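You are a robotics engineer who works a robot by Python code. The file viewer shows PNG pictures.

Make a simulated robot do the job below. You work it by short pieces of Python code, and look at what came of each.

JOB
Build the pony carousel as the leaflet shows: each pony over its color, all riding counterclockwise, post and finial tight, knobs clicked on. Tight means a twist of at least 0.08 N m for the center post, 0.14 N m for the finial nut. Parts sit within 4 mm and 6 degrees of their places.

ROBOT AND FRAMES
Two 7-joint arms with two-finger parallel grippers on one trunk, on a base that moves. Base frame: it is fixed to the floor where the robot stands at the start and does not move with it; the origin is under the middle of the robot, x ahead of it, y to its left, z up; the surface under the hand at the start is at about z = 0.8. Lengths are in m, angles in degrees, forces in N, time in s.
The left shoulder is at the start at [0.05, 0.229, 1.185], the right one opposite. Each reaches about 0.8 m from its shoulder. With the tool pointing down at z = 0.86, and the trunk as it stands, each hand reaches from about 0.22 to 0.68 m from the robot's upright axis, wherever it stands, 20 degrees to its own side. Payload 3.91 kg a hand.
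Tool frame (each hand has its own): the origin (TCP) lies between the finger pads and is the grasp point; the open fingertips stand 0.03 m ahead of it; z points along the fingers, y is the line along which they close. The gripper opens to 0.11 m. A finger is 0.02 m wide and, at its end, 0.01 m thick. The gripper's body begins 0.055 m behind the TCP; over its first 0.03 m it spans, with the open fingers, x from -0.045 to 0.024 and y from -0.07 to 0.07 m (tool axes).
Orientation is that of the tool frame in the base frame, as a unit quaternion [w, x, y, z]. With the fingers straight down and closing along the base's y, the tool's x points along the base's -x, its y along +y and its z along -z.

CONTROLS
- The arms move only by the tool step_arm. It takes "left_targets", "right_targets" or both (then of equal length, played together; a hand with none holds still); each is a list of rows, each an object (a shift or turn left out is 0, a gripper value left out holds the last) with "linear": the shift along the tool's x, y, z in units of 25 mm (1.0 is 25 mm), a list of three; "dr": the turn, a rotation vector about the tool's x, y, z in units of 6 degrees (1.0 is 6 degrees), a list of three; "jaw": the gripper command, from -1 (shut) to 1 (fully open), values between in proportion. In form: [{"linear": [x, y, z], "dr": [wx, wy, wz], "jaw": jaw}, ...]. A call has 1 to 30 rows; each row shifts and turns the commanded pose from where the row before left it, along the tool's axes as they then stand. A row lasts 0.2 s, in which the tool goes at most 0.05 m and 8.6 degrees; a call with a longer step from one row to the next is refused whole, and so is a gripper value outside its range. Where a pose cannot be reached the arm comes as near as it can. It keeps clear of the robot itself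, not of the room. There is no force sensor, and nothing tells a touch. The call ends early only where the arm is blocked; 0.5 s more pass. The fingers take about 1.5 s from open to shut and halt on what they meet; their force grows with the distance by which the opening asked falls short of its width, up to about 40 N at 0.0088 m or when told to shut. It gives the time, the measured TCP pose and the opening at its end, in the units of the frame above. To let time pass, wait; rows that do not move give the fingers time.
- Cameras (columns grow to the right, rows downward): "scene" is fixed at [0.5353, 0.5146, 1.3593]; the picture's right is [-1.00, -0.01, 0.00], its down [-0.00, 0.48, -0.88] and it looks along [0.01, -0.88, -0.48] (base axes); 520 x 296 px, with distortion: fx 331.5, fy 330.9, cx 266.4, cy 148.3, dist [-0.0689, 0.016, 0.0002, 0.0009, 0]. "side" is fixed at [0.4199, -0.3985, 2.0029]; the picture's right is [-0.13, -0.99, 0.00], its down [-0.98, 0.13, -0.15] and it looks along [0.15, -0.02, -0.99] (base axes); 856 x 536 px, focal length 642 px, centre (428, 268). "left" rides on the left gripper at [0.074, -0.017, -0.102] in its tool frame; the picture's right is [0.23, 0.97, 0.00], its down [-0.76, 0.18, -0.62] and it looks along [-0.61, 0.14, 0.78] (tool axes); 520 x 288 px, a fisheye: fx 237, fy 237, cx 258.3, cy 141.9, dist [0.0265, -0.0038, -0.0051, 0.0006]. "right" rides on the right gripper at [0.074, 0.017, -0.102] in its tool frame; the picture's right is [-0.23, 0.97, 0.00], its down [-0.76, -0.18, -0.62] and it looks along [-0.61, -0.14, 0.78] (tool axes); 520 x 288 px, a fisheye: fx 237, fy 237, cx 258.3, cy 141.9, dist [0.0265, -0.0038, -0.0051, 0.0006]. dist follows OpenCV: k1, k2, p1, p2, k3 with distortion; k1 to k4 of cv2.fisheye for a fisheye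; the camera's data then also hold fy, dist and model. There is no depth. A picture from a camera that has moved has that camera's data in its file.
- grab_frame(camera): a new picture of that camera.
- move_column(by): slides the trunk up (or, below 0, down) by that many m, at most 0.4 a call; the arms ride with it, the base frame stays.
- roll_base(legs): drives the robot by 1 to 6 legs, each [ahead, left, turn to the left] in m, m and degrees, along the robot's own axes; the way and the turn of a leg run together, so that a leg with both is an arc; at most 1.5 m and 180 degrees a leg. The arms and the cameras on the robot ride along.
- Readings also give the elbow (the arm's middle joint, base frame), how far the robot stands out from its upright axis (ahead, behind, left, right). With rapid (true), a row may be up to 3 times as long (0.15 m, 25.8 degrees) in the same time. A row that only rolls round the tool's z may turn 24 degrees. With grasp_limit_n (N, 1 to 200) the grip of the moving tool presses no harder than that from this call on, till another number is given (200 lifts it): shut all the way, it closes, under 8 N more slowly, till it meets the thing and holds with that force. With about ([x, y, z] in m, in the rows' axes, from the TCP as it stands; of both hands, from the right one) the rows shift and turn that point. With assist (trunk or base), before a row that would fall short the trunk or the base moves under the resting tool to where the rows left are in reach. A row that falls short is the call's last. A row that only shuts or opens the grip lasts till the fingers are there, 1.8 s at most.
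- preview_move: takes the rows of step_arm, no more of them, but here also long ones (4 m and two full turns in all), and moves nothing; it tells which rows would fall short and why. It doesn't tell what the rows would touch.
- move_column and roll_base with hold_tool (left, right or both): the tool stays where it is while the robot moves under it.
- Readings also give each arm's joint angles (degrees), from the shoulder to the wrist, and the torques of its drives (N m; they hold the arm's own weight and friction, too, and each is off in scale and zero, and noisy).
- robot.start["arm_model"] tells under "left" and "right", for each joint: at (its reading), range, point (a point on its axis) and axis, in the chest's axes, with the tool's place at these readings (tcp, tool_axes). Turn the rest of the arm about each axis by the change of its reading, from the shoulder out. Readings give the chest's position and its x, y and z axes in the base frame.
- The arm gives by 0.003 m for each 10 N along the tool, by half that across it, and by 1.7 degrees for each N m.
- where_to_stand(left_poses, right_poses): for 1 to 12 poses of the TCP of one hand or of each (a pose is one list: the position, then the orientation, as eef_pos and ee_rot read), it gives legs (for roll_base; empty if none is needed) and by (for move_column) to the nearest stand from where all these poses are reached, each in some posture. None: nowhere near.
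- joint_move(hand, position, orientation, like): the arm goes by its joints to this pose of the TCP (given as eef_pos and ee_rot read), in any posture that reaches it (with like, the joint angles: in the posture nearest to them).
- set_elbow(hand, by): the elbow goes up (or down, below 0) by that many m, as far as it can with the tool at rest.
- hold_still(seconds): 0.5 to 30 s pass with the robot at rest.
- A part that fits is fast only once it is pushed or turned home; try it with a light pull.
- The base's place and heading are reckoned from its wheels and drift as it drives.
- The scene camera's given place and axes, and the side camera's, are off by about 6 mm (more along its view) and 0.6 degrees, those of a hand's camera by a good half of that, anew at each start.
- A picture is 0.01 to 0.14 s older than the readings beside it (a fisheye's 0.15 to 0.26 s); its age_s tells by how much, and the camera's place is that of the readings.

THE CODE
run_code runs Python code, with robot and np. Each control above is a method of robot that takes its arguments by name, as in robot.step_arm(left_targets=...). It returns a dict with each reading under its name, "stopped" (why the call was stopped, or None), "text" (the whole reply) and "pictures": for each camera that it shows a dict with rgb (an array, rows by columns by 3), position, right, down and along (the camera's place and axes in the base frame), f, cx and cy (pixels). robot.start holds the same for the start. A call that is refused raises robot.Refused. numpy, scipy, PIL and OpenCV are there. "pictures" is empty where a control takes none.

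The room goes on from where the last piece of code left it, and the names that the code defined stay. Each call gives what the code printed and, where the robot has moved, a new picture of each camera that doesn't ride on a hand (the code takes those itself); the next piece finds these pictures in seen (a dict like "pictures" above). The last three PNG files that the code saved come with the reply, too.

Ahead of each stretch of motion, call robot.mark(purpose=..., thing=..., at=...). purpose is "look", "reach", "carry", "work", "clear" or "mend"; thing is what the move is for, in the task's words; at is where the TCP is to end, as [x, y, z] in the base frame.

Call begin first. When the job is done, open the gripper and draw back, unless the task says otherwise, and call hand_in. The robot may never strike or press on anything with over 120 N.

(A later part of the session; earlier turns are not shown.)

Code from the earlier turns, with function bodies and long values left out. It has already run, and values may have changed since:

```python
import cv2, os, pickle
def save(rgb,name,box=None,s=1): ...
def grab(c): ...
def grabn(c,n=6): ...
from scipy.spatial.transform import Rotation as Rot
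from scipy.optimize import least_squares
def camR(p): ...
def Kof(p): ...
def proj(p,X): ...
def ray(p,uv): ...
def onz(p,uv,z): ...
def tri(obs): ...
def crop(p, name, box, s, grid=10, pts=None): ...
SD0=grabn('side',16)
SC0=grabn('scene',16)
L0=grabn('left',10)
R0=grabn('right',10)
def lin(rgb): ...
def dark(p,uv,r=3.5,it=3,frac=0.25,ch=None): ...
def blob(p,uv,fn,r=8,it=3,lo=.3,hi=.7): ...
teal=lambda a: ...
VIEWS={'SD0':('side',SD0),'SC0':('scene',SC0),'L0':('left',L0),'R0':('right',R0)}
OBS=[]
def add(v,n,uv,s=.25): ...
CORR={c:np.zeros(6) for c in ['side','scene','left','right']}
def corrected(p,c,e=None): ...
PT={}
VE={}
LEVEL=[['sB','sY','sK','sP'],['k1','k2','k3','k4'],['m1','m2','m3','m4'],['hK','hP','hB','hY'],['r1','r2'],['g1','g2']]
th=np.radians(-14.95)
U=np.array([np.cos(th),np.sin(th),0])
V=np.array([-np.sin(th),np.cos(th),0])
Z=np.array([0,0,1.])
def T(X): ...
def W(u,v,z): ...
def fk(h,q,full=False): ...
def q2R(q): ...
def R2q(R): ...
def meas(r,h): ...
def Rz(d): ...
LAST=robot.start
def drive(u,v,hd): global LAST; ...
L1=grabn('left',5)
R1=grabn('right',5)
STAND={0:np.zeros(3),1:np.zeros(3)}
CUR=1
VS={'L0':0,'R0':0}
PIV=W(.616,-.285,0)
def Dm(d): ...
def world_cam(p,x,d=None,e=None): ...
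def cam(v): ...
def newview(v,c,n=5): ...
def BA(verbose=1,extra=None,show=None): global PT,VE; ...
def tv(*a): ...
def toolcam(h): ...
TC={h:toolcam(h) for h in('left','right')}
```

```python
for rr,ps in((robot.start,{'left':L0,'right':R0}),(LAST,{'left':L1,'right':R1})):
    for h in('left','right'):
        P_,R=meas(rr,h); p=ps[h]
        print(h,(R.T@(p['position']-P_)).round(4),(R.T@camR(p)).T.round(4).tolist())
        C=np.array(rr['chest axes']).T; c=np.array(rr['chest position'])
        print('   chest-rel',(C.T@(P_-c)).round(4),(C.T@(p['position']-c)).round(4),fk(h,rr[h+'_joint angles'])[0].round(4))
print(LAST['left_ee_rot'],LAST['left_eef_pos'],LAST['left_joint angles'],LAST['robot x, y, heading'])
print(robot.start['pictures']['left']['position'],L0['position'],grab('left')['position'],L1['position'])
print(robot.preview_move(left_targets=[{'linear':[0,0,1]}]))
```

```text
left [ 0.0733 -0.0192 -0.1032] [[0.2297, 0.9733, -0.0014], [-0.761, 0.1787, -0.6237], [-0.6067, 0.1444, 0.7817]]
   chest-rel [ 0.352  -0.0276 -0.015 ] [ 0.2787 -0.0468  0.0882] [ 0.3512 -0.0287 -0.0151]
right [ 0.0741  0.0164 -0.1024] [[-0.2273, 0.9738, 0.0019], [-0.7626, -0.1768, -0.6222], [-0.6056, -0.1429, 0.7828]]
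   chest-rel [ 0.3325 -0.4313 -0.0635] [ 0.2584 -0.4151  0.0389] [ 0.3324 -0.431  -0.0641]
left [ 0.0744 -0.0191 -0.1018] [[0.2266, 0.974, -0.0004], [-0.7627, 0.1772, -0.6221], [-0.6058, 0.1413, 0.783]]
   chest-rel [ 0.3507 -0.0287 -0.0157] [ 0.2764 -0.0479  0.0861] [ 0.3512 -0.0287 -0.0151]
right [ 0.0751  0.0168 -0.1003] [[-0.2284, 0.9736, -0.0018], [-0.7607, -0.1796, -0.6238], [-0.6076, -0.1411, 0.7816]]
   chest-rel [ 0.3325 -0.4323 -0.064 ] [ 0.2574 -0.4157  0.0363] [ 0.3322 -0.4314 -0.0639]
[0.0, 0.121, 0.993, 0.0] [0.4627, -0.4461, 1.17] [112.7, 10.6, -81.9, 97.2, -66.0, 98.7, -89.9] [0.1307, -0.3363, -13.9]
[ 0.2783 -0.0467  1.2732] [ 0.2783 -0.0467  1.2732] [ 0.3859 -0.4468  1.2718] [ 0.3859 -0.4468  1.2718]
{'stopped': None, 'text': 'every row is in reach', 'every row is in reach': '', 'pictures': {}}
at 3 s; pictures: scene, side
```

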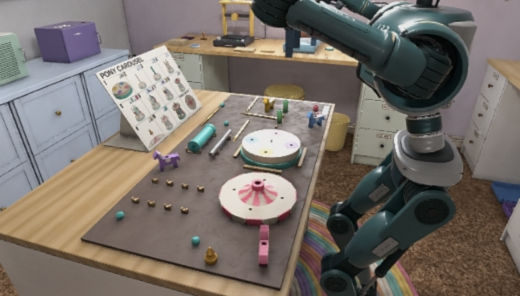

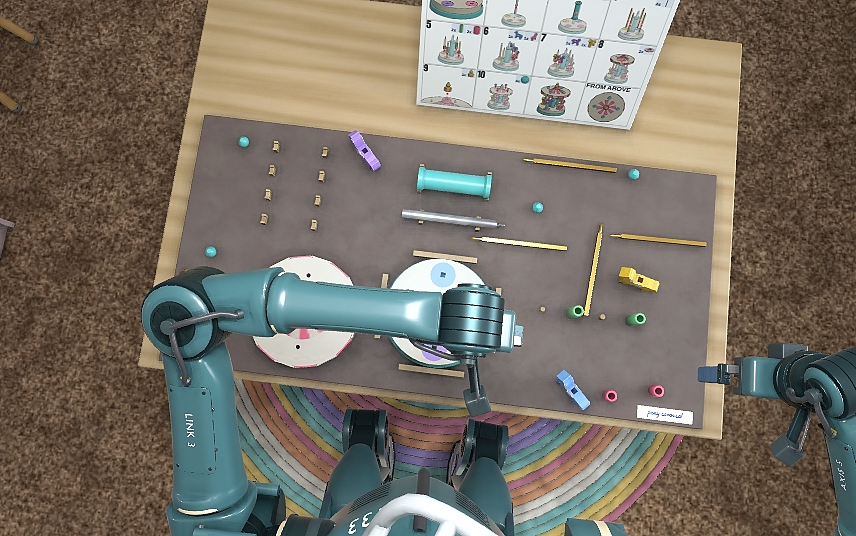

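```python
def orth(R): u,s,vt=np.linalg.svd(R); return u@vt
def rv(R): return Rot.from_matrix(R).as_rotvec()
def ex(w): return Rot.from_rotvec(w).as_matrix()
TCN={'left':(np.array([.0742,-.0175,-.102]),orth(np.array([[.228,.9737,0],[-.762,.178,-.6225],[-.606,.142,.7826]]).T)),
     'right':(np.array([.0742,.0170,-.102]),orth(np.array([[-.228,.9737,0],[-.762,-.178,-.6225],[-.606,-.142,.7826]]).T))}
def fuse(r,h,p):
    P1,R1_=meas(r,h); R2=camR(p)@TCN[h][1].T; R=R1_@ex(.5*rv(R1_.T@R2)); P2=p['position']-R@TCN[h][0]
    return .7*P1+.3*P2,R
def setcam(p,P_,R,h):
    q=dict(p); q['raw']=(p['position'].copy(),camR(p)); q['position']=P_+R@TCN[h][0]; q['right'],q['down'],q['along']=(R@TCN[h][1]).T; q['tool']=(P_,R); return q
for v,rr in(('L0',robot.start),('R0',robot.start),('L1',LAST),('R1',LAST)):
    h,p=VIEWS[v]; VIEWS[v]=(h,setcam(p,*fuse(rr,h,p),h))
def newview(v,c,n=4):
    p=grabn(c,n)
    if c in('left','right'): p=setcam(p,*fuse(LAST,c,p),c); VS[v]=CUR; p['read']={k:x for k,x in LAST.items() if k not in('pictures',)}; p['cmd']=CMD[c]
    VIEWS[v]=(c,p); VE.pop(v,None); return p
TC={h:setcam(VIEWS[h[0].upper()+'0'][1],np.zeros(3),np.eye(3),h) for h in TCN}
FT={'left':([[.01,-.055,.03],[-.01,-.055,.03],[.01,.055,.03],[-.01,.055,.03]],[(178.7,78.3),(177.6,104.8),(342.8,112.2),(332.3,134)]),
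    'right':([[.01,.055,.03],[-.01,.055,.03],[.01,-.055,.03],[-.01,-.055,.03]],[(338.3,72.8),(340,101.2),(169.3,109.3),(180.4,131.6)])}
def fing(X,C): return np.concatenate([(proj(corrected(TC[h],C[h]),FT[h][0])-FT[h][1]).ravel()/.8 for h in FT])
BA(1,fing,show=['sB','sY','sK','sP','m1','k3']); print((fing(None,CORR)*.8).round(1))
# ---- motion
TB=np.array([U,V,Z]).T
def tobel(p,R):   # table coordinates -> frame of the readings
    Rd,t=Dm(STAND[CUR]); return Rd.T@(TB@np.array(p,float)-t),Rd.T@TB@R
def totab(p,R):
    Rd,t=Dm(STAND[CUR]); return TB.T@(Rd@p+t),TB.T@Rd@R
def frame(z,x):
    z=np.array(z,float);z/=np.linalg.norm(z);x=np.array(x,float);x-=z*(x@z);x/=np.linalg.norm(x);return np.array([x,np.cross(z,x),z]).T
def ori(yaw,pitch=90):  # fingers pitched down by pitch, heading yaw from u, camera on top / ahead
    c,s=np.cos(np.radians(pitch)),np.sin(np.radians(pitch)); return Rz(yaw)@frame([c,0,-s],[s,0,c])
CMD={'left':VIEWS['L1'][1]['tool'],'right':VIEWS['R1'][1]['tool']}; JAW={'left':1.,'right':1.}
def cur(h): return totab(*CMD[h])
def gap2jaw(g): return float(np.clip(g/.055-1,-1,1))
def wp(p,R,v=.2,w=40,b=.04,gap=None): return dict(p=np.array(p,float),R=R,v=v,w=w,b=b,gap=gap)
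def plan(h,wps,acc=2.2,n=None,start=None):
    p0,R0_=start or cur(h); Ps=[p0]+[w['p'] for w in wps]; Rs=[R0_]+[w['R'] for w in wps]; m=len(wps)
    Ls=[max(np.linalg.norm(Ps[i+1]-Ps[i]),np.linalg.norm(rv(Rs[i].T@Rs[i+1]))*.25,1e-6) for i in range(m)]
    def at(i,f): return Ps[i]+f*(Ps[i+1]-Ps[i]),Rs[i]@ex(f*rv(Rs[i].T@Rs[i+1]))
    def mix(a,b,f): return a[0]+f*(b[0]-a[0]),a[1]@ex(f*rv(a[1].T@b[1]))
    D=[(at(0,0),0)]
    for i in range(m):
        f0=min(wps[i-1]['b']/Ls[i],.5) if i else 0; f1=1-min(wps[i]['b']/Ls[i],.5) if i<m-1 else 1
        for f in np.linspace(f0,f1,41)[1:]: D.append((at(i,f),i))
        if i<m-1 and wps[i]['b']>0:
            a,c,e=at(i,f1),at(i,1),at(i+1,min(wps[i]['b']/Ls[i+1],.5))
            for f in np.linspace(0,1,31)[1:]: D.append((mix(mix(a,c,f),mix(c,e,f),f),i+(f>.5)))
    dp=np.array([np.linalg.norm(D[k+1][0][0]-D[k][0][0]) for k in range(len(D)-1)]); da=np.array([np.linalg.norm(rv(D[k][0][1].T@D[k+1][0][1])) for k in range(len(D)-1)])
    ds=np.maximum(np.maximum(dp,da*.3),1e-9); seg=[d[1] for d in D[1:]]
    vl=ds/np.maximum(np.maximum(dp/np.array([wps[i]['v'] for i in seg]),da/np.radians([wps[i]['w'] for i in seg])),1e-9)
    vl=np.where(ds<2e-9,1,vl); vv=np.r_[0,np.minimum(vl[:-1],vl[1:]),0]; A=acc*.15
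    for k in range(len(ds)): vv[k+1]=min(vv[k+1],np.sqrt(vv[k]**2+2*A*ds[k]))
    for k in range(len(ds))[::-1]: vv[k]=min(vv[k],np.sqrt(vv[k+1]**2+2*A*ds[k]))
    t=np.r_[0,np.cumsum(2*ds/np.maximum(vv[1:]+vv[:-1],1e-6))]; N=max(int(np.ceil(t[-1]/.2)),n or 1); out=[]; j=JAW[h]
    for tt in np.linspace(0,t[-1],N+1)[1:]:
        k=min(np.searchsorted(t,tt)-1,len(ds)-1); p,R=mix(D[k][0],D[k+1][0],min((tt-t[k])/(t[k+1]-t[k]),1))
        for i in range(seg[k]+1):
            if wps[i]['gap'] is not None: j=gap2jaw(wps[i]['gap'])
        out.append((p,R,j))
    return out
def rows(h,path,start=None):
    p,R=start or CMD[h]; o=[]
    for q,Q,j in path:
        q,Q=tobel(q,Q); o.append({'linear':(R.T@(q-p)/.025).tolist(),'dr':(np.degrees(rv(R.T@Q))/6).tolist(),'jaw':float(j)}); p,R=q,Q
    return o
LOG=[]
def report(hs=('left','right')):
    r=LAST
    for h in hs:
        p,R=totab(*meas(r,h)); c,Rc=cur(h)
        print(h,'at',p.round(4),'err mm',((p-c)*1e3).round(1),'deg',np.degrees(rv(R@Rc.T)).round(2),'gap',r[h+'_finger_gap'],'\n   q',r[h+'_joint angles'],'tq',r[h+'_joint torques'],'elbow',T(r[h+'_elbow']).round(2))
    print('t',r['time'],'chest z',r['chest position'][2],'stopped',r['stopped'])
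def both(left,right):
    ps={h:plan(h,w) for h,w in(('left',left),('right',right)) if w}; N=max(len(p) for p in ps.values())
    return {h:plan(h,w,n=N) for h,w in(('left',left),('right',right)) if w}
def check(left=None,right=None,ps=None):
    ps=ps or both(left,right); N=len(next(iter(ps.values()))); k=int(np.ceil(N/30))
    idx=list(range(N))[::-1][::k][::-1]
    t=robot.preview_move(**{h+'_targets':rows(h,[p[i] for i in idx]) for h,p in ps.items()})['text']; print(N,'rows:',t); return t.startswith('every row')
def play(ps,quiet=False,**kw):
    global LAST
    N=len(next(iter(ps.values()))); k=int(np.ceil(N/30)); cuts=np.linspace(0,N,k+1).round().astype(int)
    for a,b in zip(cuts,cuts[1:]):
        LAST=robot.step_arm(**{h+'_targets':rows(h,p[a:b]) for h,p in ps.items()},**kw)
        for h,p in ps.items(): CMD[h]=tobel(*p[b-1][:2]); JAW[h]=p[b-1][2]
        LOG.append((dict(CMD),{k_:x for k_,x in LAST.items() if k_!='pictures'},CUR))
        bad=LAST['stopped'] or any(np.linalg.norm(meas(LAST,h)[0]-CMD[h][0])>.008 for h in ps)
        if bad: print('!!',LAST['text']); report(list(ps)); raise RuntimeError('move ended short')
    if not quiet: report(list(ps))
    return LAST
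def go(left=None,right=None,chk=True,**kw):
    ps=both(left,right)
    if chk and not check(ps=ps): raise RuntimeError('not in reach')
    return play(ps,**kw)
def grip(h,gap,quiet=False,**kw):
    p,R=cur(h); return play({h:[(p,R,gap2jaw(gap))]},quiet=quiet,**kw)
def mark(purpose,thing,p): robot.mark(purpose=purpose,thing=thing,at=[float(x) for x in tobel(p,np.eye(3))[0]])
print(cur('left'),cur('right'))
Rp=ori(-90+.5)
check(left=[wp([.79,-.262,.90],Rp,gap=.04),wp([.79,-.262,.842],Rp)])
```

```text
cost 18.7 149 stand 1 [ 1.1 -2.3] -0.16
side [ 0.3 -2.2  4.6] [0.07 0.03 0.12] +- [2.4 3.2 1.8] [0.16 0.12 0.11]
scene [ 1.1 -0.1 -4.3] [-0.62  0.35 -0.4 ] +- [2.1 1.8 2.5] [0.09 0.12 0.13]
left [-1.7  0.1 -2.3] [-0.01 -0.08  0.23] +- [0.4 0.5 0.7] [0.13 0.09 0.09]
right [3.4 1.1 3.4] [-0.15  0.08 -0.06] +- [0.4 0.5 0.6] [0.14 0.1  0.09]
SD0 rms 0.09 [] 
SC0 rms 0.14 [] 
L0 rms 0.09 [] (array([-0.2, -0. , -0.1]), array([-0.  ,  0.04, -0.04]))
R0 rms 0.11 [] (array([ 0.2,  0. , -0.1]), array([-0.01, -0.03,  0.  ]))
L1 rms 0.09 [] (array([ 0.1, -0. ,  0.1]), array([ 0.01, -0.04,  0.02]))
R1 rms 0.09 [] (array([-0.1,  0. ,  0. ]), array([0.01, 0.02, 0.  ]))
k3 [ 0.8373 -0.4459  0.8128] [1.6 1.3 1.4]
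m1 [0.4648 0.2182 0.8028] [1.4 1.2 1.6]
sB [ 0.6817 -0.2824  0.8487] [1.2 0.8 1.2]
sK [ 0.6154 -0.3486  0.8488] [1.1 0.8 1.2]
sP [ 0.549  -0.2823  0.8488] [1.  0.7 1.2]
sY [ 0.6154 -0.2162  0.8488] [1.1 0.7 1.2]
[ 0.3 -0.3 -0.   0.3  0.1 -0.5 -0.6  0.5  0.1  0.1  0.  -0.  -0.3 -0.6
  0.3  0.7]
(array([ 0.56362618, -0.31388727,  1.16993354]), array([[-9.99888371e-01, -1.49383097e-02, -3.04231724e-04],
       [-1.49383258e-02,  9.99888416e-01,  5.08095493e-05],
       [ 3.03438767e-04,  5.53485901e-05, -9.99999952e-01]])) (array([ 0.55131338, -0.71731852,  1.12130854]), array([[-9.99882726e-01, -1.52819633e-02,  9.97650953e-04],
       [-1.52811756e-02,  9.99882922e-01,  7.92498701e-04],
       [-1.00964509e-03,  7.77160482e-04, -9.99999188e-01]]))
16 rows: every row is in reach
at 3 s; pictures: scene, side
```

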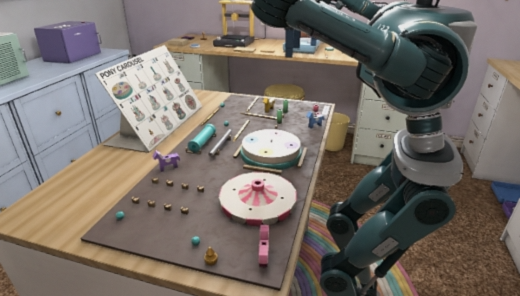

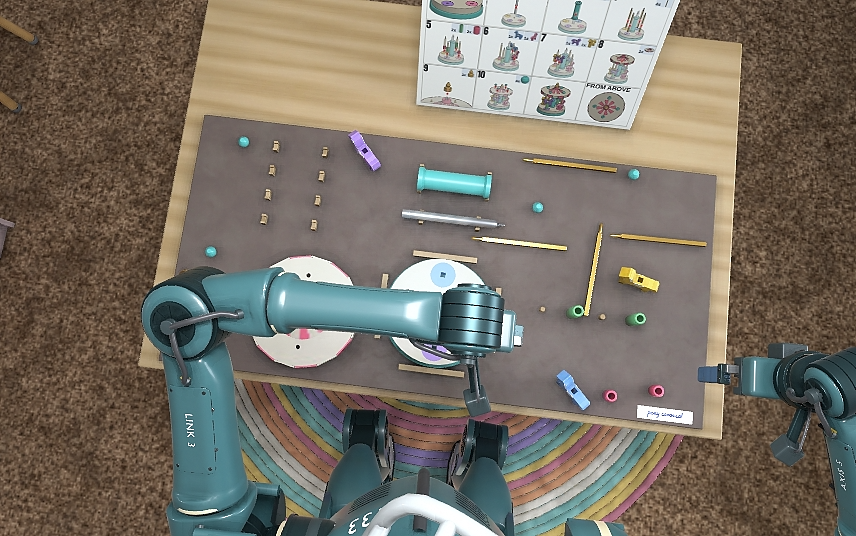

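```python
mark('reach','center post',[.79,-.26,.843])
go(left=[wp([.775,-.262,.97],Rp,gap=.04,b=.08),wp([.79,-.26,.895],Rp)])
p=newview('L2','left')
def P3(n): return PT[n]
def Wp(*a): return np.array([TB@np.array(x,float) for x in a])
crop(p,'a.png',(0,0,520,200),3,20,pts=np.r_[proj(cam('L2'),list(PT.values())),proj(cam('L2'),Wp([.79,-.192,.825],[.7915,-.371,.825],[.7915,-.387,.825]))])
print(totab(*p['tool'])[0], fk('left',LAST['left_joint angles'])[0],np.array(LAST['chest axes'])@(meas(LAST,'left')[0]-LAST['chest position']))
```

```text
16 rows: every row is in reach
left at [ 0.7892 -0.2605  0.896 ] err mm [-0.8 -0.5  1. ] deg [-0.04  0.32  0.07] gap 0.0403 
   q [85.0, 0.9, -104.1, 46.1, -83.5, 76.6, -45.3] tq [15.45, 0.18, 4.34, -0.75, -0.09, -0.2, 0.06] elbow [ 0.57 -0.07  1.15]
t 7.1 chest z 1.1857 stopped None
[ 0.78906201 -0.26058158  0.89582133] [ 0.57782594  0.02192586 -0.29067088] [ 0.57784698  0.02188314 -0.2897    ]
at 7 s; pictures: scene, side, a.png
```

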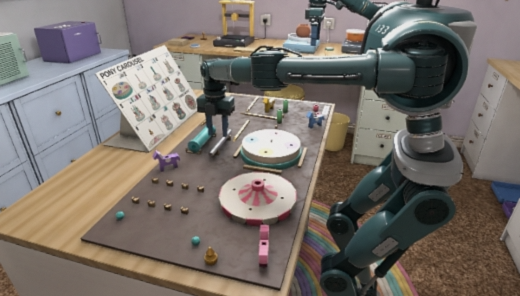

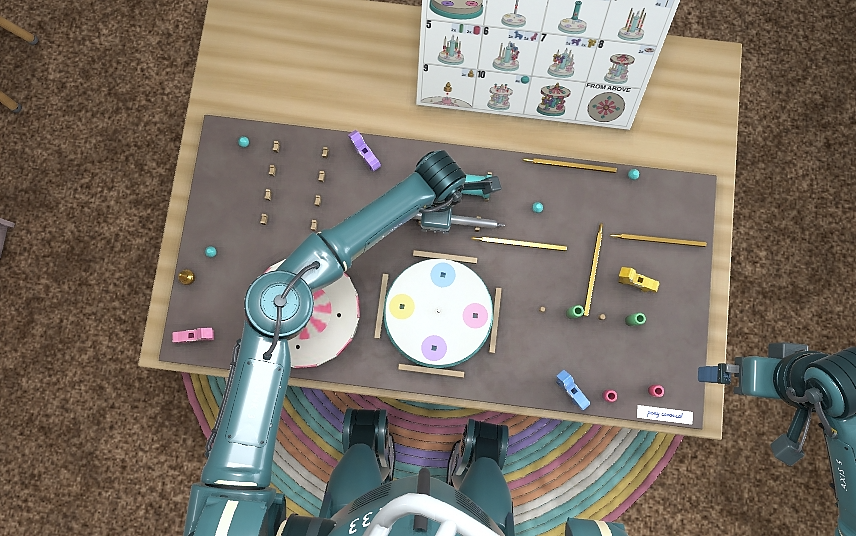

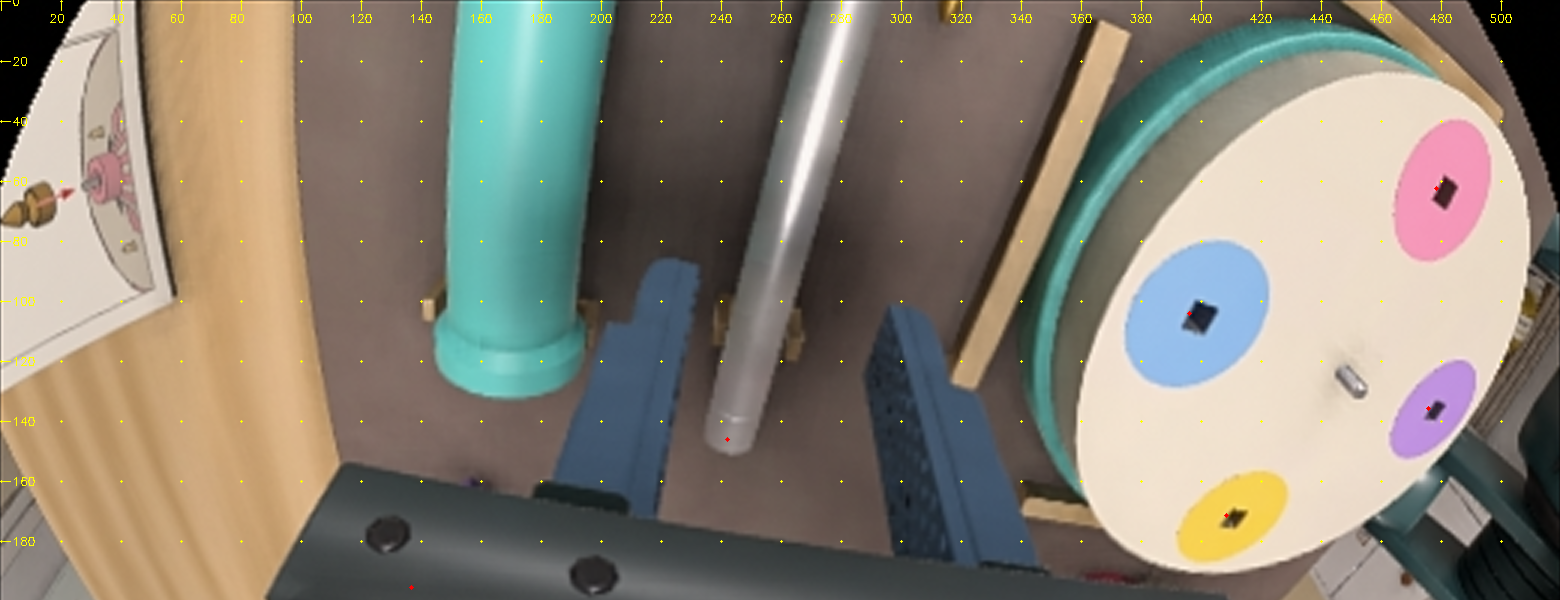

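```python
from scipy.ndimage import map_coordinates
def samp(rgb,uv):
    return np.stack([map_coordinates(rgb[...,c].astype(float),[uv[...,1],uv[...,0]],order=1,cval=-999) for c in range(3)],-1)
DCOL={'sB':np.array([-1,0,1.]),'sY':np.array([.5,.5,-1.]),'sK':np.array([.8,-1,.2]),'sP':np.array([0,-1,1.])}
RD=.0222
def disc(p,n,c0=None,fixr=True,it=3,wide=.007):
    c=np.array(PT[n] if c0 is None else c0,float).copy(); A=np.linspace(0,2*np.pi,90,endpoint=False); E=np.c_[np.cos(A),np.sin(A),0*A]; r=RD
    for k in range(it):
        w=wide if k==0 else min(wide,max(.003,2.2*np.linalg.norm(c-p['position'])/p['f']))
        rs=np.linspace(RD-w,RD+w,41); X=c+E[:,None,:]*rs[None,:,None]; S=samp(p['rgb'],proj(p,X.reshape(-1,3)).reshape(90,41,2))
        f=S@DCOL[n]; fi=f[:,:4].mean(1); fo=f[:,-4:].mean(1); br=S.max(2)
        ok=(S.min((1,2))>0)&(br.min(1)>110)&(fi-fo>12)
        if ok.sum()<12: return None
        ci=np.median(S[ok,:4].mean(1),0); co=np.median(S[ok,-4:].mean(1),0)
        ok&=(np.abs(S[:,:4].mean(1)-ci).max(1)<22)&(np.abs(S[:,-4:].mean(1)-co).max(1)<22)
        if ok.sum()<12: return None
        g=np.clip((f-fo[:,None])/np.maximum(fi-fo,1)[:,None],0,1); g=np.clip((g-.2)/.6,0,1); re=rs[0]+np.trapezoid(g,rs,axis=1)
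        Q=(c+E*re[:,None])[ok,:2]
        s=least_squares(lambda x:np.r_[np.linalg.norm(Q-x[:2],axis=1)-x[2],(x[2]-RD)*(2 if fixr else .01)],[c[0],c[1],RD],loss='cauchy',f_scale=.0002,x_scale=.001)
        c[:2]=s.x[:2]; r=s.x[2]
    return dict(c=c,uv=proj(p,c)[0],r=r,n=int(ok.sum()),rms=float(np.median(np.abs(s.fun))))
def adddiscs(v,verbose=True,**kw):
    out={}
    for n in DCOL:
        d=disc(cam(v),n,**kw)
        if d and d['n']>=28:
            OBS[:]=[o for o in OBS if not(o[0]==v and o[1]==n)]; add(v,n,d['uv'],.12 if d['n']>70 else .25); out[n]=d
        if verbose: print(v,n,None if not d else ((T(d['c']-PT[n])*1e3).round(2)[:2],round(d['r']*1e3,2),d['n'],round(d['rms']*1e3,2)),end=' | ')
    if verbose: print()
    return out
for v in ['SD0','L0','R0','L1','R1','L2']: adddiscs(v,fixr=False)
BA(1,fing,show=['sB','sY','sK','sP','m1','k3'])
```

```text
SD0 sB (array([-0.39,  0.02]), np.float64(22.42), 90, 0.12) | SD0 sY (array([-0.36,  0.27]), np.float64(22.74), 90, 0.05) | SD0 sK (array([-0.41, -0.13]), np.float64(22.55), 90, 0.1) | SD0 sP (array([-0.28, -0.04]), np.float64(22.49), 90, 0.14) | 
L0 sB (array([-0.21,  0.05]), np.float64(22.36), 80, 0.05) | L0 sY (array([-0.05,  0.39]), np.float64(22.39), 90, 0.04) | L0 sK (array([0.2 , 0.19]), np.float64(22.38), 82, 0.14) | L0 sP (array([0.26, 0.13]), np.float64(22.49), 89, 0.06) | 
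R0 sB (array([-0.1 , -0.03]), np.float64(22.12), 90, 0.14) | R0 sY (array([-0.24,  0.15]), np.float64(22.27), 90, 0.09) | R0 sK (array([-0.01, -0.32]), np.float64(22.13), 90, 0.1) | R0 sP (array([-0.1 ,  0.07]), np.float64(22.21), 90, 0.1) | 
L1 sB (array([-0.24, -0.14]), np.float64(22.52), 90, 0.08) | L1 sY (array([-0.17,  0.27]), np.float64(22.52), 90, 0.05) | L1 sK (array([-0.19, -0.01]), np.float64(22.57), 90, 0.07) | L1 sP (array([-0.09,  0.25]), np.float64(22.68), 90, 0.04) | 
R1 sB (array([-0.22,  0.11]), np.float64(22.04), 89, 0.14) | R1 sY (array([-0.25,  0.3 ]), np.float64(22.2), 78, 0.08) | R1 sK (array([-0.29,  0.12]), np.float64(22.17), 90, 0.08) | R1 sP (array([-0.21,  0.35]), np.float64(22.39), 78, 0.07) | 
L2 sB (array([-4.12,  0.29]), np.float64(23.11), 90, 0.06) | L2 sY (array([-4.37,  0.9 ]), np.float64(22.71), 90, 0.13) | L2 sK (array([-5.14, -0.67]), np.float64(22.96), 90, 0.1) | L2 sP (array([-5.14,  0.05]), np.float64(22.64), 90, 0.14) | 
cost 22.3 157 stand 1 [ 1.3 -1.2] -0.17
side [ 0.2 -1.8  6.8] [0.05 0.02 0.1 ] +- [2.2 3.1 1.2] [0.16 0.11 0.1 ]
scene [ 2.1 -1.4 -1.9] [-0.6   0.35 -0.39] +- [1.9 1.7 2.1] [0.09 0.11 0.12]
left [-1.9 -0.2 -2.9] [-0.06 -0.11  0.21] +- [0.4 0.4 0.6] [0.1  0.07 0.08]
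right [3.4 1.1 3.2] [-0.17  0.13 -0.06] +- [0.4 0.4 0.6] [0.12 0.09 0.08]
SC0 rms 0.14 [] 
L0 rms 0.09 [] (array([-0.3, -0.1, -0. ]), array([-0.03,  0.05, -0.05]))
R0 rms 0.11 [] (array([ 0.3,  0.1, -0. ]), array([-0.02, -0.04,  0.  ]))
L1 rms 0.09 [] (array([-0.1, -0.1,  0.2]), array([ 0.01, -0.01,  0.04]))
R1 rms 0.07 [] (array([-0.1,  0.2,  0. ]), array([0.04, 0.02, 0.02]))
L2 rms 0.05 [] (array([ 0.2, -0.1, -0.2]), array([ 0.02, -0.02, -0.03]))
k3 [ 0.8354 -0.445   0.8151] [1.2 1.1 1. ]
m1 [0.4642 0.2167 0.8049] [1.1 1.  1.3]
sB [ 0.6801 -0.282   0.851 ] [0.9 0.7 0.7]
sK [ 0.6141 -0.3481  0.8512] [0.9 0.7 0.7]
sP [ 0.5481 -0.282   0.8509] [0.8 0.6 0.7]
sY [ 0.6141 -0.2159  0.8509] [0.8 0.6 0.7]
at 7 s; pictures: none, as the robot has not moved
```

```python
RD=.0225
def cyl(p,a,b,r,n=24,rings=True):
    a,b=Wp(a,b); d=(b-a)/np.linalg.norm(b-a); s=np.cross(d,p['position']-a); s/=np.linalg.norm(s); t=np.cross(d,s)
    o=[a+(b-a)*f+k*r*s for f in np.linspace(0,1,n) for k in(1,-1)]
    if rings: o+=[c+r*(np.cos(x)*s+np.sin(x)*t) for c in(a,b) for x in np.linspace(0,6.283,14,endpoint=False)]
    return proj(p,o)
print('post tip',tv(('SD0',(504.6,224.8)),('L1',(202.8,115.3)),('R1',(420.8,114.6))))
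print('post sh',tv(('SD0',(496.5,223.8)),('L1',(210.7,116.4)),('R1',(426,113.2))))
print('post bot',tv(('SD0',(401.5,213.3)),('L1',(286,131.5)),('SC0',(210.7,153.4)),('L0',(102.6,139.2))))
print('sleeve R',tv(('SD0',(490.4,185.6)),('R1',(427.6,137))))
print('sleeve L',tv(('SD0',(417.6,178)),('SC0',(193.3,146.2))))
def C0(): return T(np.mean([PT[n] for n in DCOL],0))
c=cam('L2'); print(C0())
crop(c,'a.png',(435,112,470,142),30,5,pts=cyl(c,C0(),C0()+[0,0,.010],.0025,6))
crop(c,'b.png',(130,0,330,160),6,10,pts=np.r_[cyl(c,[.7885,-.1925,.8275],[.7905,-.370,.8275],.0075),cyl(c,[.859,-.214,.832],[.8605,-.351,.832],.018),cyl(c,[.859,-.214,.832],[.859,-.224,.832],.021,2)])
```

```text
post tip (array([ 0.7892, -0.3865,  0.8284]), [[0.42, 0.66], [0.61, 0.35], [-0.24, 0.26]])
post sh (array([ 0.7895, -0.37  ,  0.8263]), [[-0.42, 0.65], [-0.02, 0.25], [-0.28, 0.33]])
post bot (array([ 0.7877, -0.1928,  0.8277]), [[0.25, 0.48], [0.0, -0.12], [-0.03, 0.27], [-0.15, 0.54]])
sleeve R (array([ 0.86  , -0.3503,  0.8319]), [[-0.39, 0.45], [-0.21, 0.39]])
sleeve L (array([ 0.8584, -0.2138,  0.8327]), [[0.01, 0.05], [-0.03, -0.01]])
[ 0.61410085 -0.28200554  0.85100504]
at 7 s; pictures: a.png, b.png
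```

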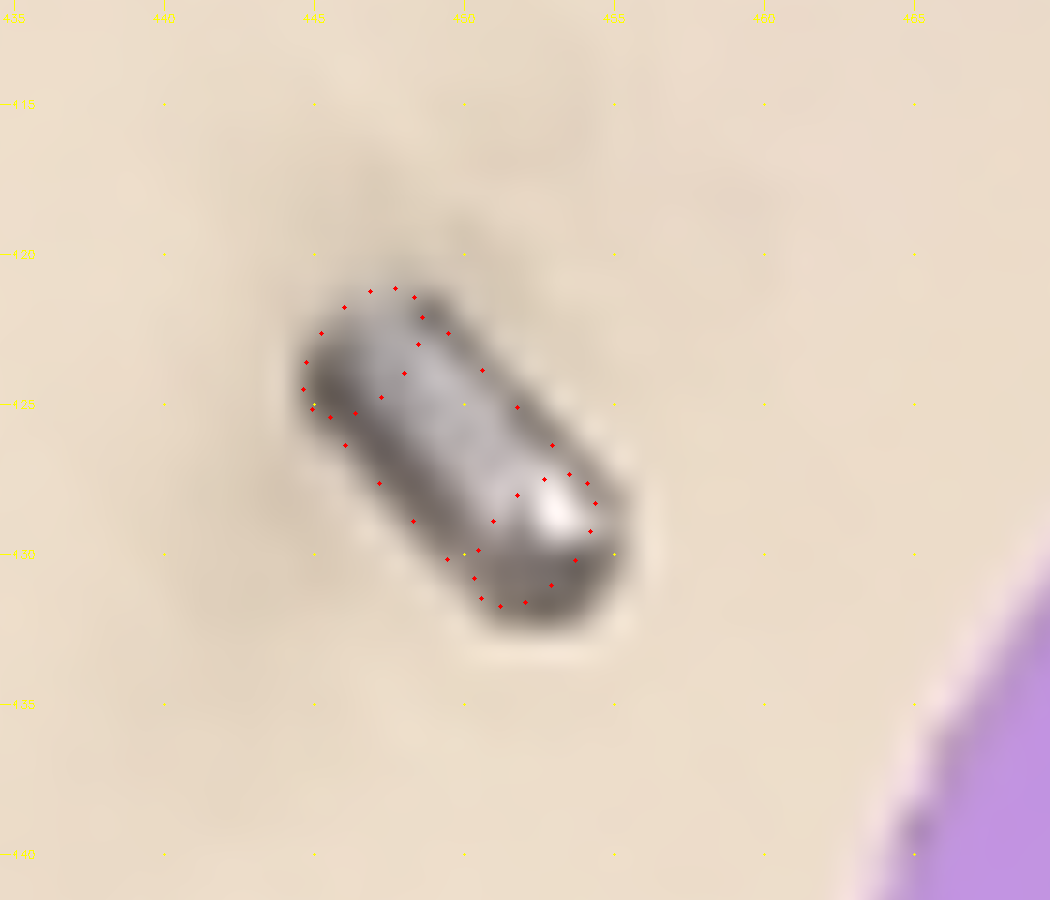

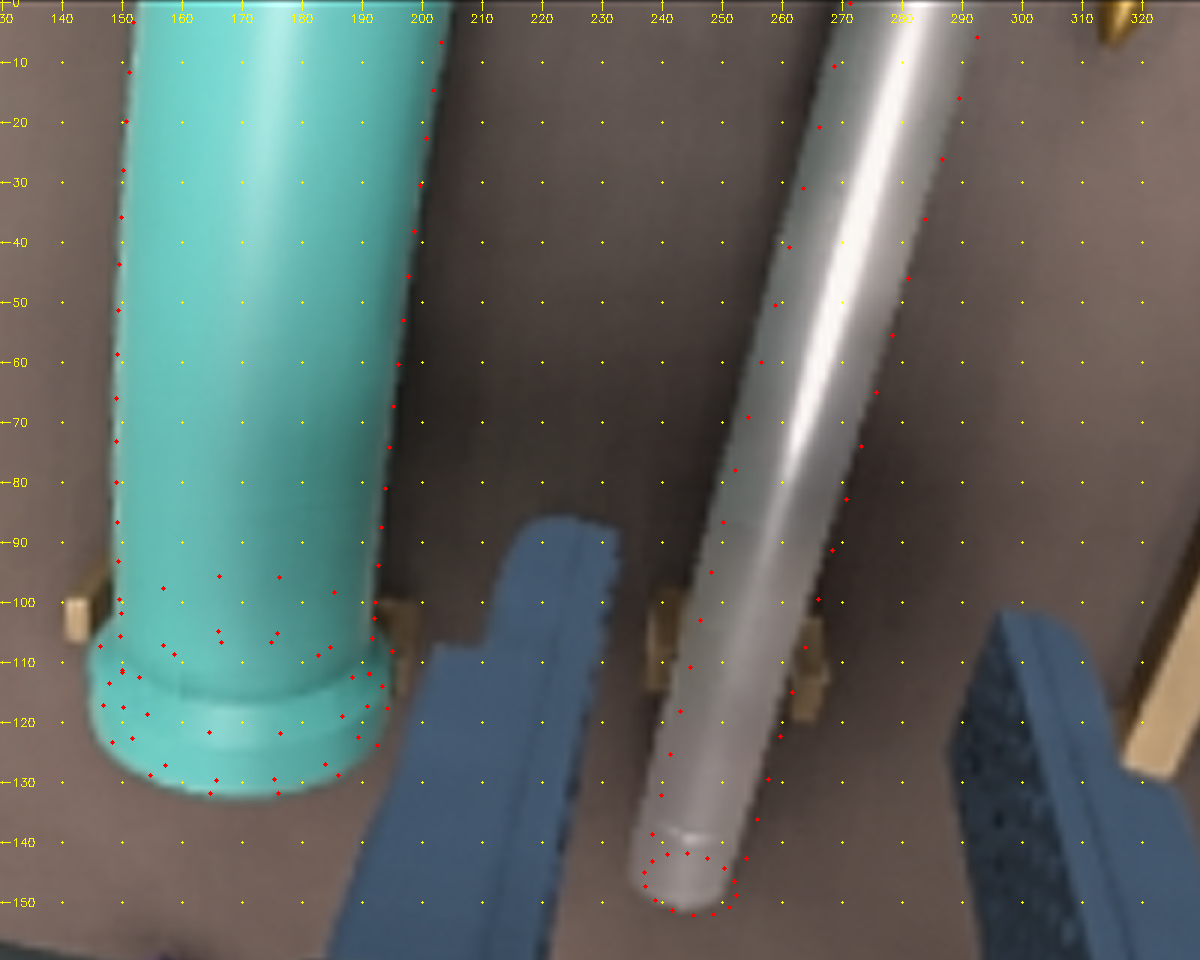

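```python
mark('reach','center post',[.7912,-.26,.845])
go(left=[wp([.7912,-.26,.845],Rp,v=.08)],quiet=True,chk=False)
grip('left',0)
p=newview('L3','left'); adddiscs('L3'); c=cam('L3')
crop(c,'a.png',(130,0,400,200),5,10,pts=np.r_[cyl(c,[.790,-.1925,.8275],[.7916,-.370,.8275],.0078)])
```

```text
left at [ 0.7903 -0.2619  0.8448] err mm [-0.9 -1.9 -0.2] deg [-0.04  0.32 -0.1 ] gap 0.0148 
   q [79.3, -2.8, -105.3, 38.0, -84.8, 72.8, -49.1] tq [15.85, -0.8, 4.12, -1.38, -0.13, -0.3, 0.08] elbow [ 0.56 -0.09  1.12]
t 9.4 chest z 1.1856 stopped None
L3 sB (array([-1.13,  0.93]), np.float64(23.06), 90, 0.04) | L3 sY (array([-1.64,  1.38]), np.float64(22.65), 61, 0.06) | L3 sK (array([-2.23,  0.52]), np.float64(22.91), 40, 0.04) | L3 sP (array([-2.27,  1.23]), np.float64(22.66), 80, 0.08) |
at 9 s; pictures: scene, side, a.png
```

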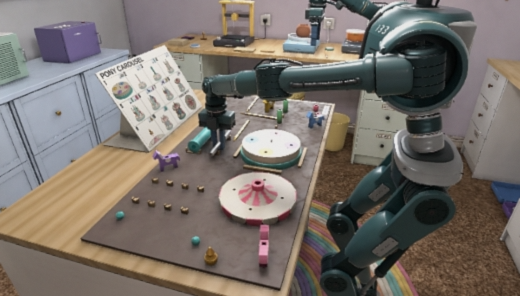

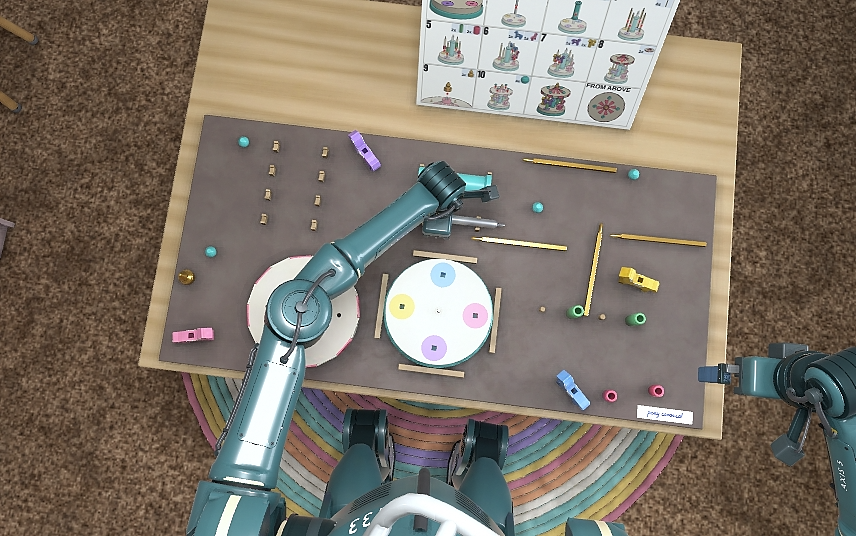

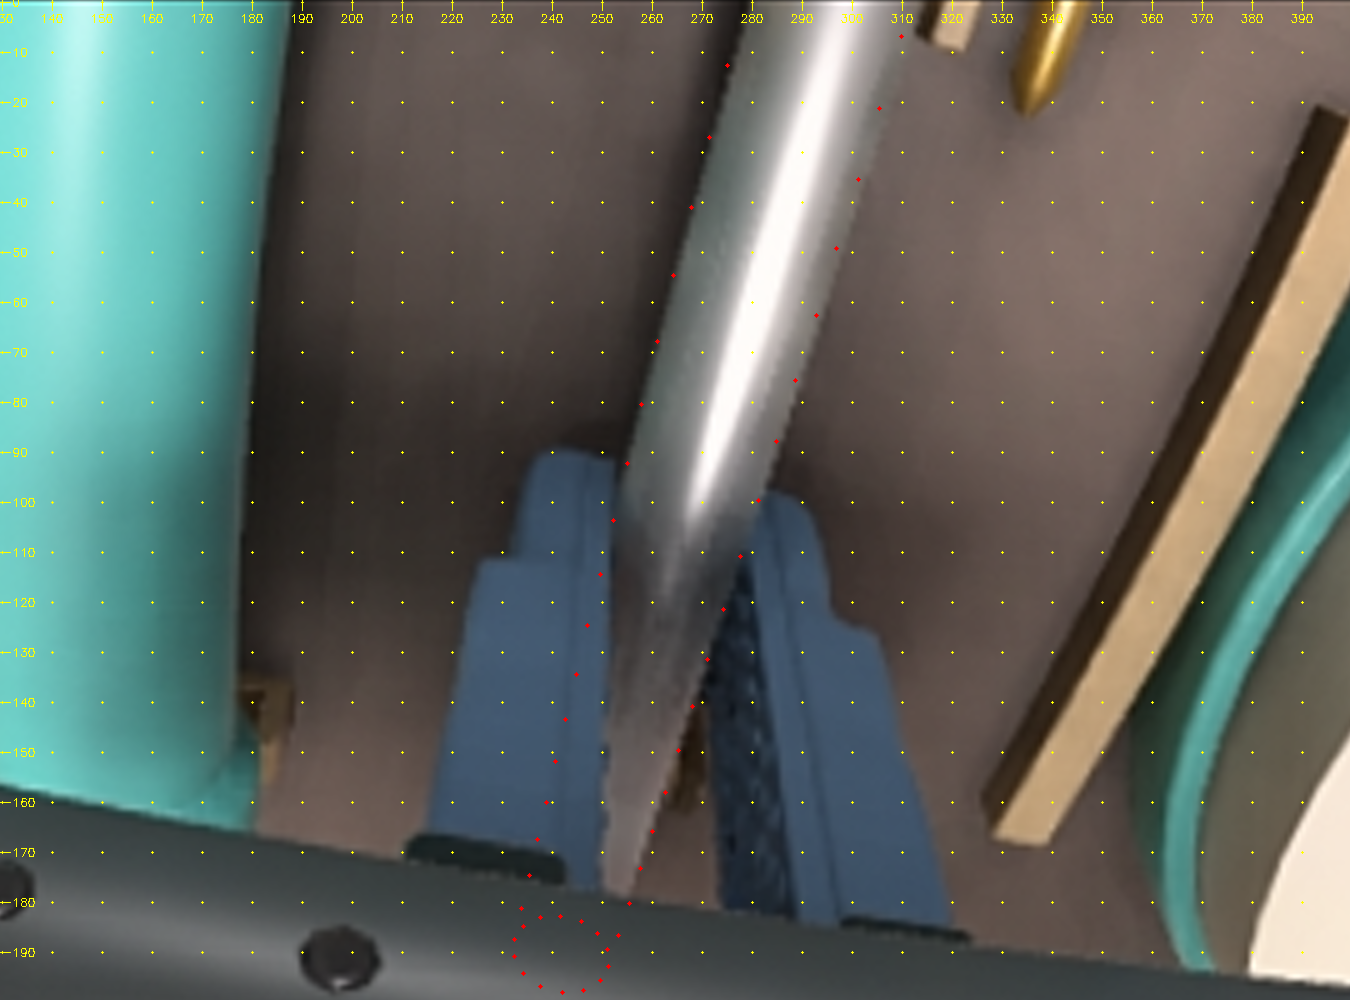

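```python
BA(0,fing); c0=C0(); print(c0)
RL=ori(-70,0); pl=c0+[0,0,.10]-RL@[0,0,.0173]
RR=ori(-128); pr=c0+[0,0,.29]
p0,R0_=cur('left')
lw=[wp(p0+[0,0,.07],R0_,v=.12,b=.035),wp([.70,-.262,.945],ori(-80,40),b=.05),wp(pl,RL)]
rw=[wp([.58,-.50,1.16],ori(-165),gap=.04,b=.1),wp(pr,RR)]
mark('carry','center post',pl)
go(lw,rw)
newview('L4','left');newview('R4','right');adddiscs('L4');adddiscs('R4')
crop(cam('L4'),'a.png',(0,0,520,200),3,20,pts=cyl(cam('L4'),c0+[0,0,.031],c0+[0,0,.209],.008))
crop(cam('R4'),'b.png',(130,0,400,200),5,10,pts=cyl(cam('R4'),c0+[0,0,.031],c0+[0,0,.209],.008))
```

```text
[ 0.6140008  -0.28189589  0.85137289]
17 rows: every row is in reach
left at [ 0.6084 -0.2658  0.9502] err mm [ 0.3 -0.1 -1.2] deg [ 0.   -0.   -0.05] gap 0.0148 
   q [18.4, 42.0, -50.0, 113.0, -51.3, 19.0, -88.0] tq [7.59, 2.43, 4.78, 4.59, 0.29, -0.21, 0.08] elbow [0.34 0.14 0.96]
right at [ 0.6148 -0.2816  1.1395] err mm [ 0.8  0.3 -1.9] deg [ 0.   -0.   -0.02] gap 0.0397 
   q [107.5, 14.6, -84.2, 94.2, -72.3, 98.7, -149.3] tq [14.54, 1.82, 7.54, -1.03, 0.0, -0.06, 0.07] elbow [ 0.56 -0.57  1.28]
t 13.3 chest z 1.1855 stopped None
L4 sB None | L4 sY None | L4 sK None | L4 sP None | 
R4 sB (array([3.33, 0.4 ]), np.float64(22.24), 80, 0.08) | R4 sY None | R4 sK (array([3.06, 0.34]), np.float64(22.48), 49, 0.06) | R4 sP (array([3.31, 0.13]), np.float64(22.51), 29, 0.02) |
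at 13 s; pictures: scene, side, a.png, b.png
```

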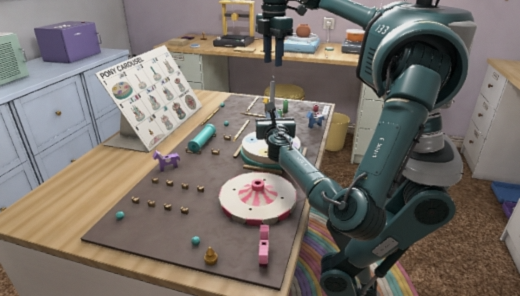

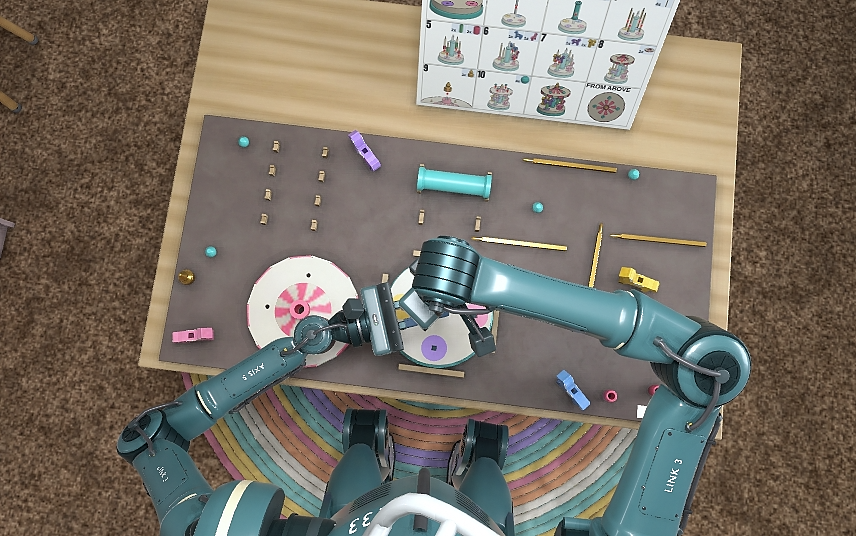

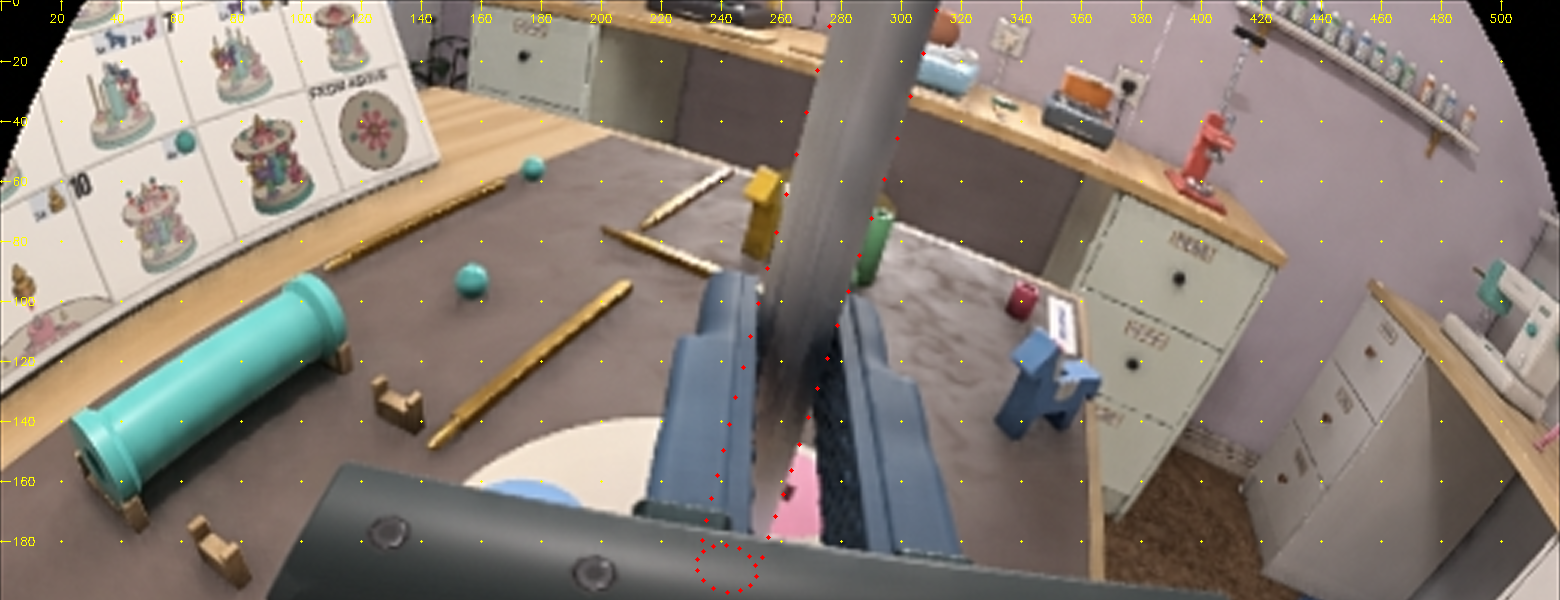

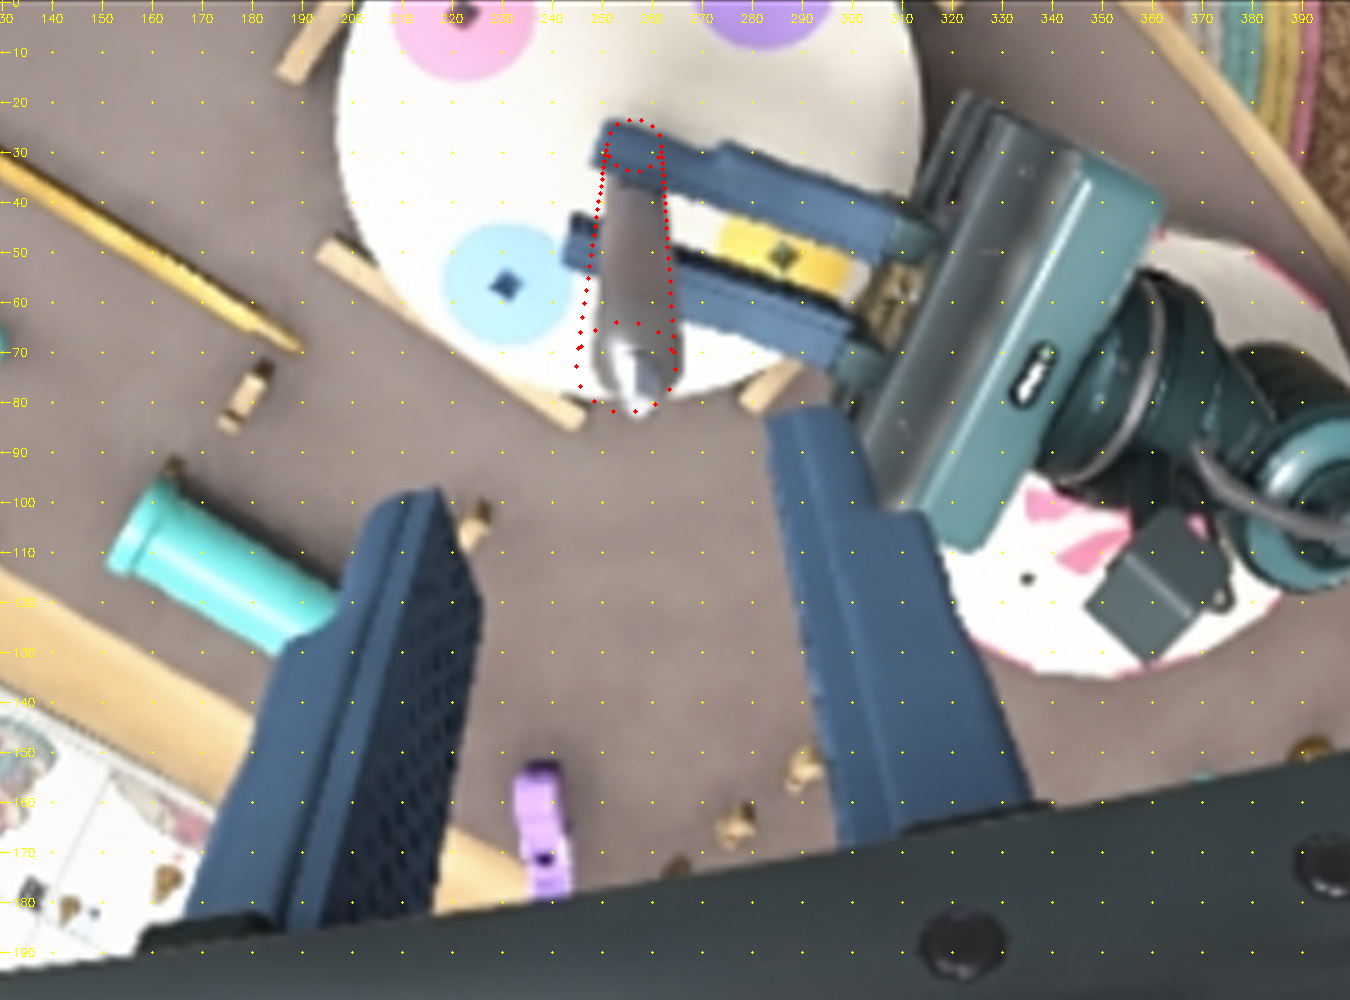

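```python
def autoadd(v,darks=(),knobs=(),r=3.6,kr=None,s=.3):
    c=cam(v)
    for n in darks:
        u0=proj(c,PT[n])[0]; u=dark(c,u0,r); add(v,n,u,s); print(v,n,(u-u0).round(1),end=' ')
    for n in knobs:
        u0=proj(c,PT[n])[0]; u=blob(c,u0,teal,kr or .011/np.linalg.norm(PT[n]-c['position'])*237*1.15+3); add(v,n,u,s); print(v,n,(u-u0).round(1),end=' ')
    print()
autoadd('L4',knobs=['k3','k4']); add('L4','sK',(262.2,164),.5)
add('R4','hP',(238.5,171.5),.4); add('R4','sY',dark(cam('R4'),(286.3,51),4.5),.3); add('R4','cF',dark(cam('R4'),(335,115.4),3.2),.3)
BA(1,fing,show=['sB','sP']); c0=C0(); print(c0)
SC4=newview('SC4','scene',8); 
c=cam('R4')
crop(c,'a.png',(235,15,285,90),14,5,pts=np.r_[cyl(c,c0+[0,0,.031],c0+[0,0,.208],.0078),cyl(c,c0+[0,0,.208],c0+[0,0,.224],.0026,4)])
c=cam('SC4')
crop(c,'b.png',(245,40,305,150),10,5,pts=np.r_[cyl(c,c0+[0,0,.031],c0+[0,0,.208],.0078,rings=False),cyl(c,c0+[0,0,.208],c0+[0,0,.224],.0026,4,False)])
print(tv(('R4',(257.2,82)),('SC4',(272,76))))
```

```text
L4 k3 [ 0.6 -1.9] L4 k4 [ 0.6 -1.2] 
cost 36.8 183 stand 1 [ 0.3 -0.8] -0.18
side [ 0.3 -0.8  6.8] [0.08 0.01 0.2 ] +- [2.2 3.  1.2] [0.15 0.11 0.09]
scene [ 2.  -2.7 -0.9] [-0.6   0.39 -0.28] +- [1.9 1.7 2. ] [0.09 0.11 0.12]
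left [-2.  -0.3 -3.8] [-0.21 -0.14  0.26] +- [0.3 0.4 0.5] [0.08 0.06 0.07]
right [3.6 1.3 2.3] [-0.13  0.12  0.06] +- [0.4 0.4 0.6] [0.1  0.07 0.07]
L1 rms 0.08 [] (array([ 0. , -0.1,  0.2]), array([ 0.02, -0.02,  0.02]))
R1 rms 0.07 [] (array([0.1, 0.2, 0. ]), array([ 0.02, -0.01,  0.02]))
L2 rms 0.04 [] (array([0.1, 0. , 0.1]), array([ 0.02,  0.02, -0.05]))
L3 rms 0.07 [] (array([-0. , -0.2, -0.1]), array([-0.01, -0.02,  0.05]))
L4 rms 0.57 [('sK', [-1.4, -0.1])] (array([ 0.3,  0.1, -0.3]), array([ 0.06, -0.01,  0.02]))
R4 rms 0.11 [] (array([-0.6,  0. , -0. ]), array([ 0.02,  0.15, -0.02]))
sB [ 0.6794 -0.2821  0.8526] [0.8 0.6 0.5]
sP [ 0.5476 -0.2818  0.8525] [0.7 0.6 0.5]
[ 0.61344691 -0.28194919  0.85259256]
(array([ 0.6122, -0.2788,  1.0723]), [[0.05, -0.09], [-0.02, -0.01]])
at 13 s; pictures: a.png, b.png
```

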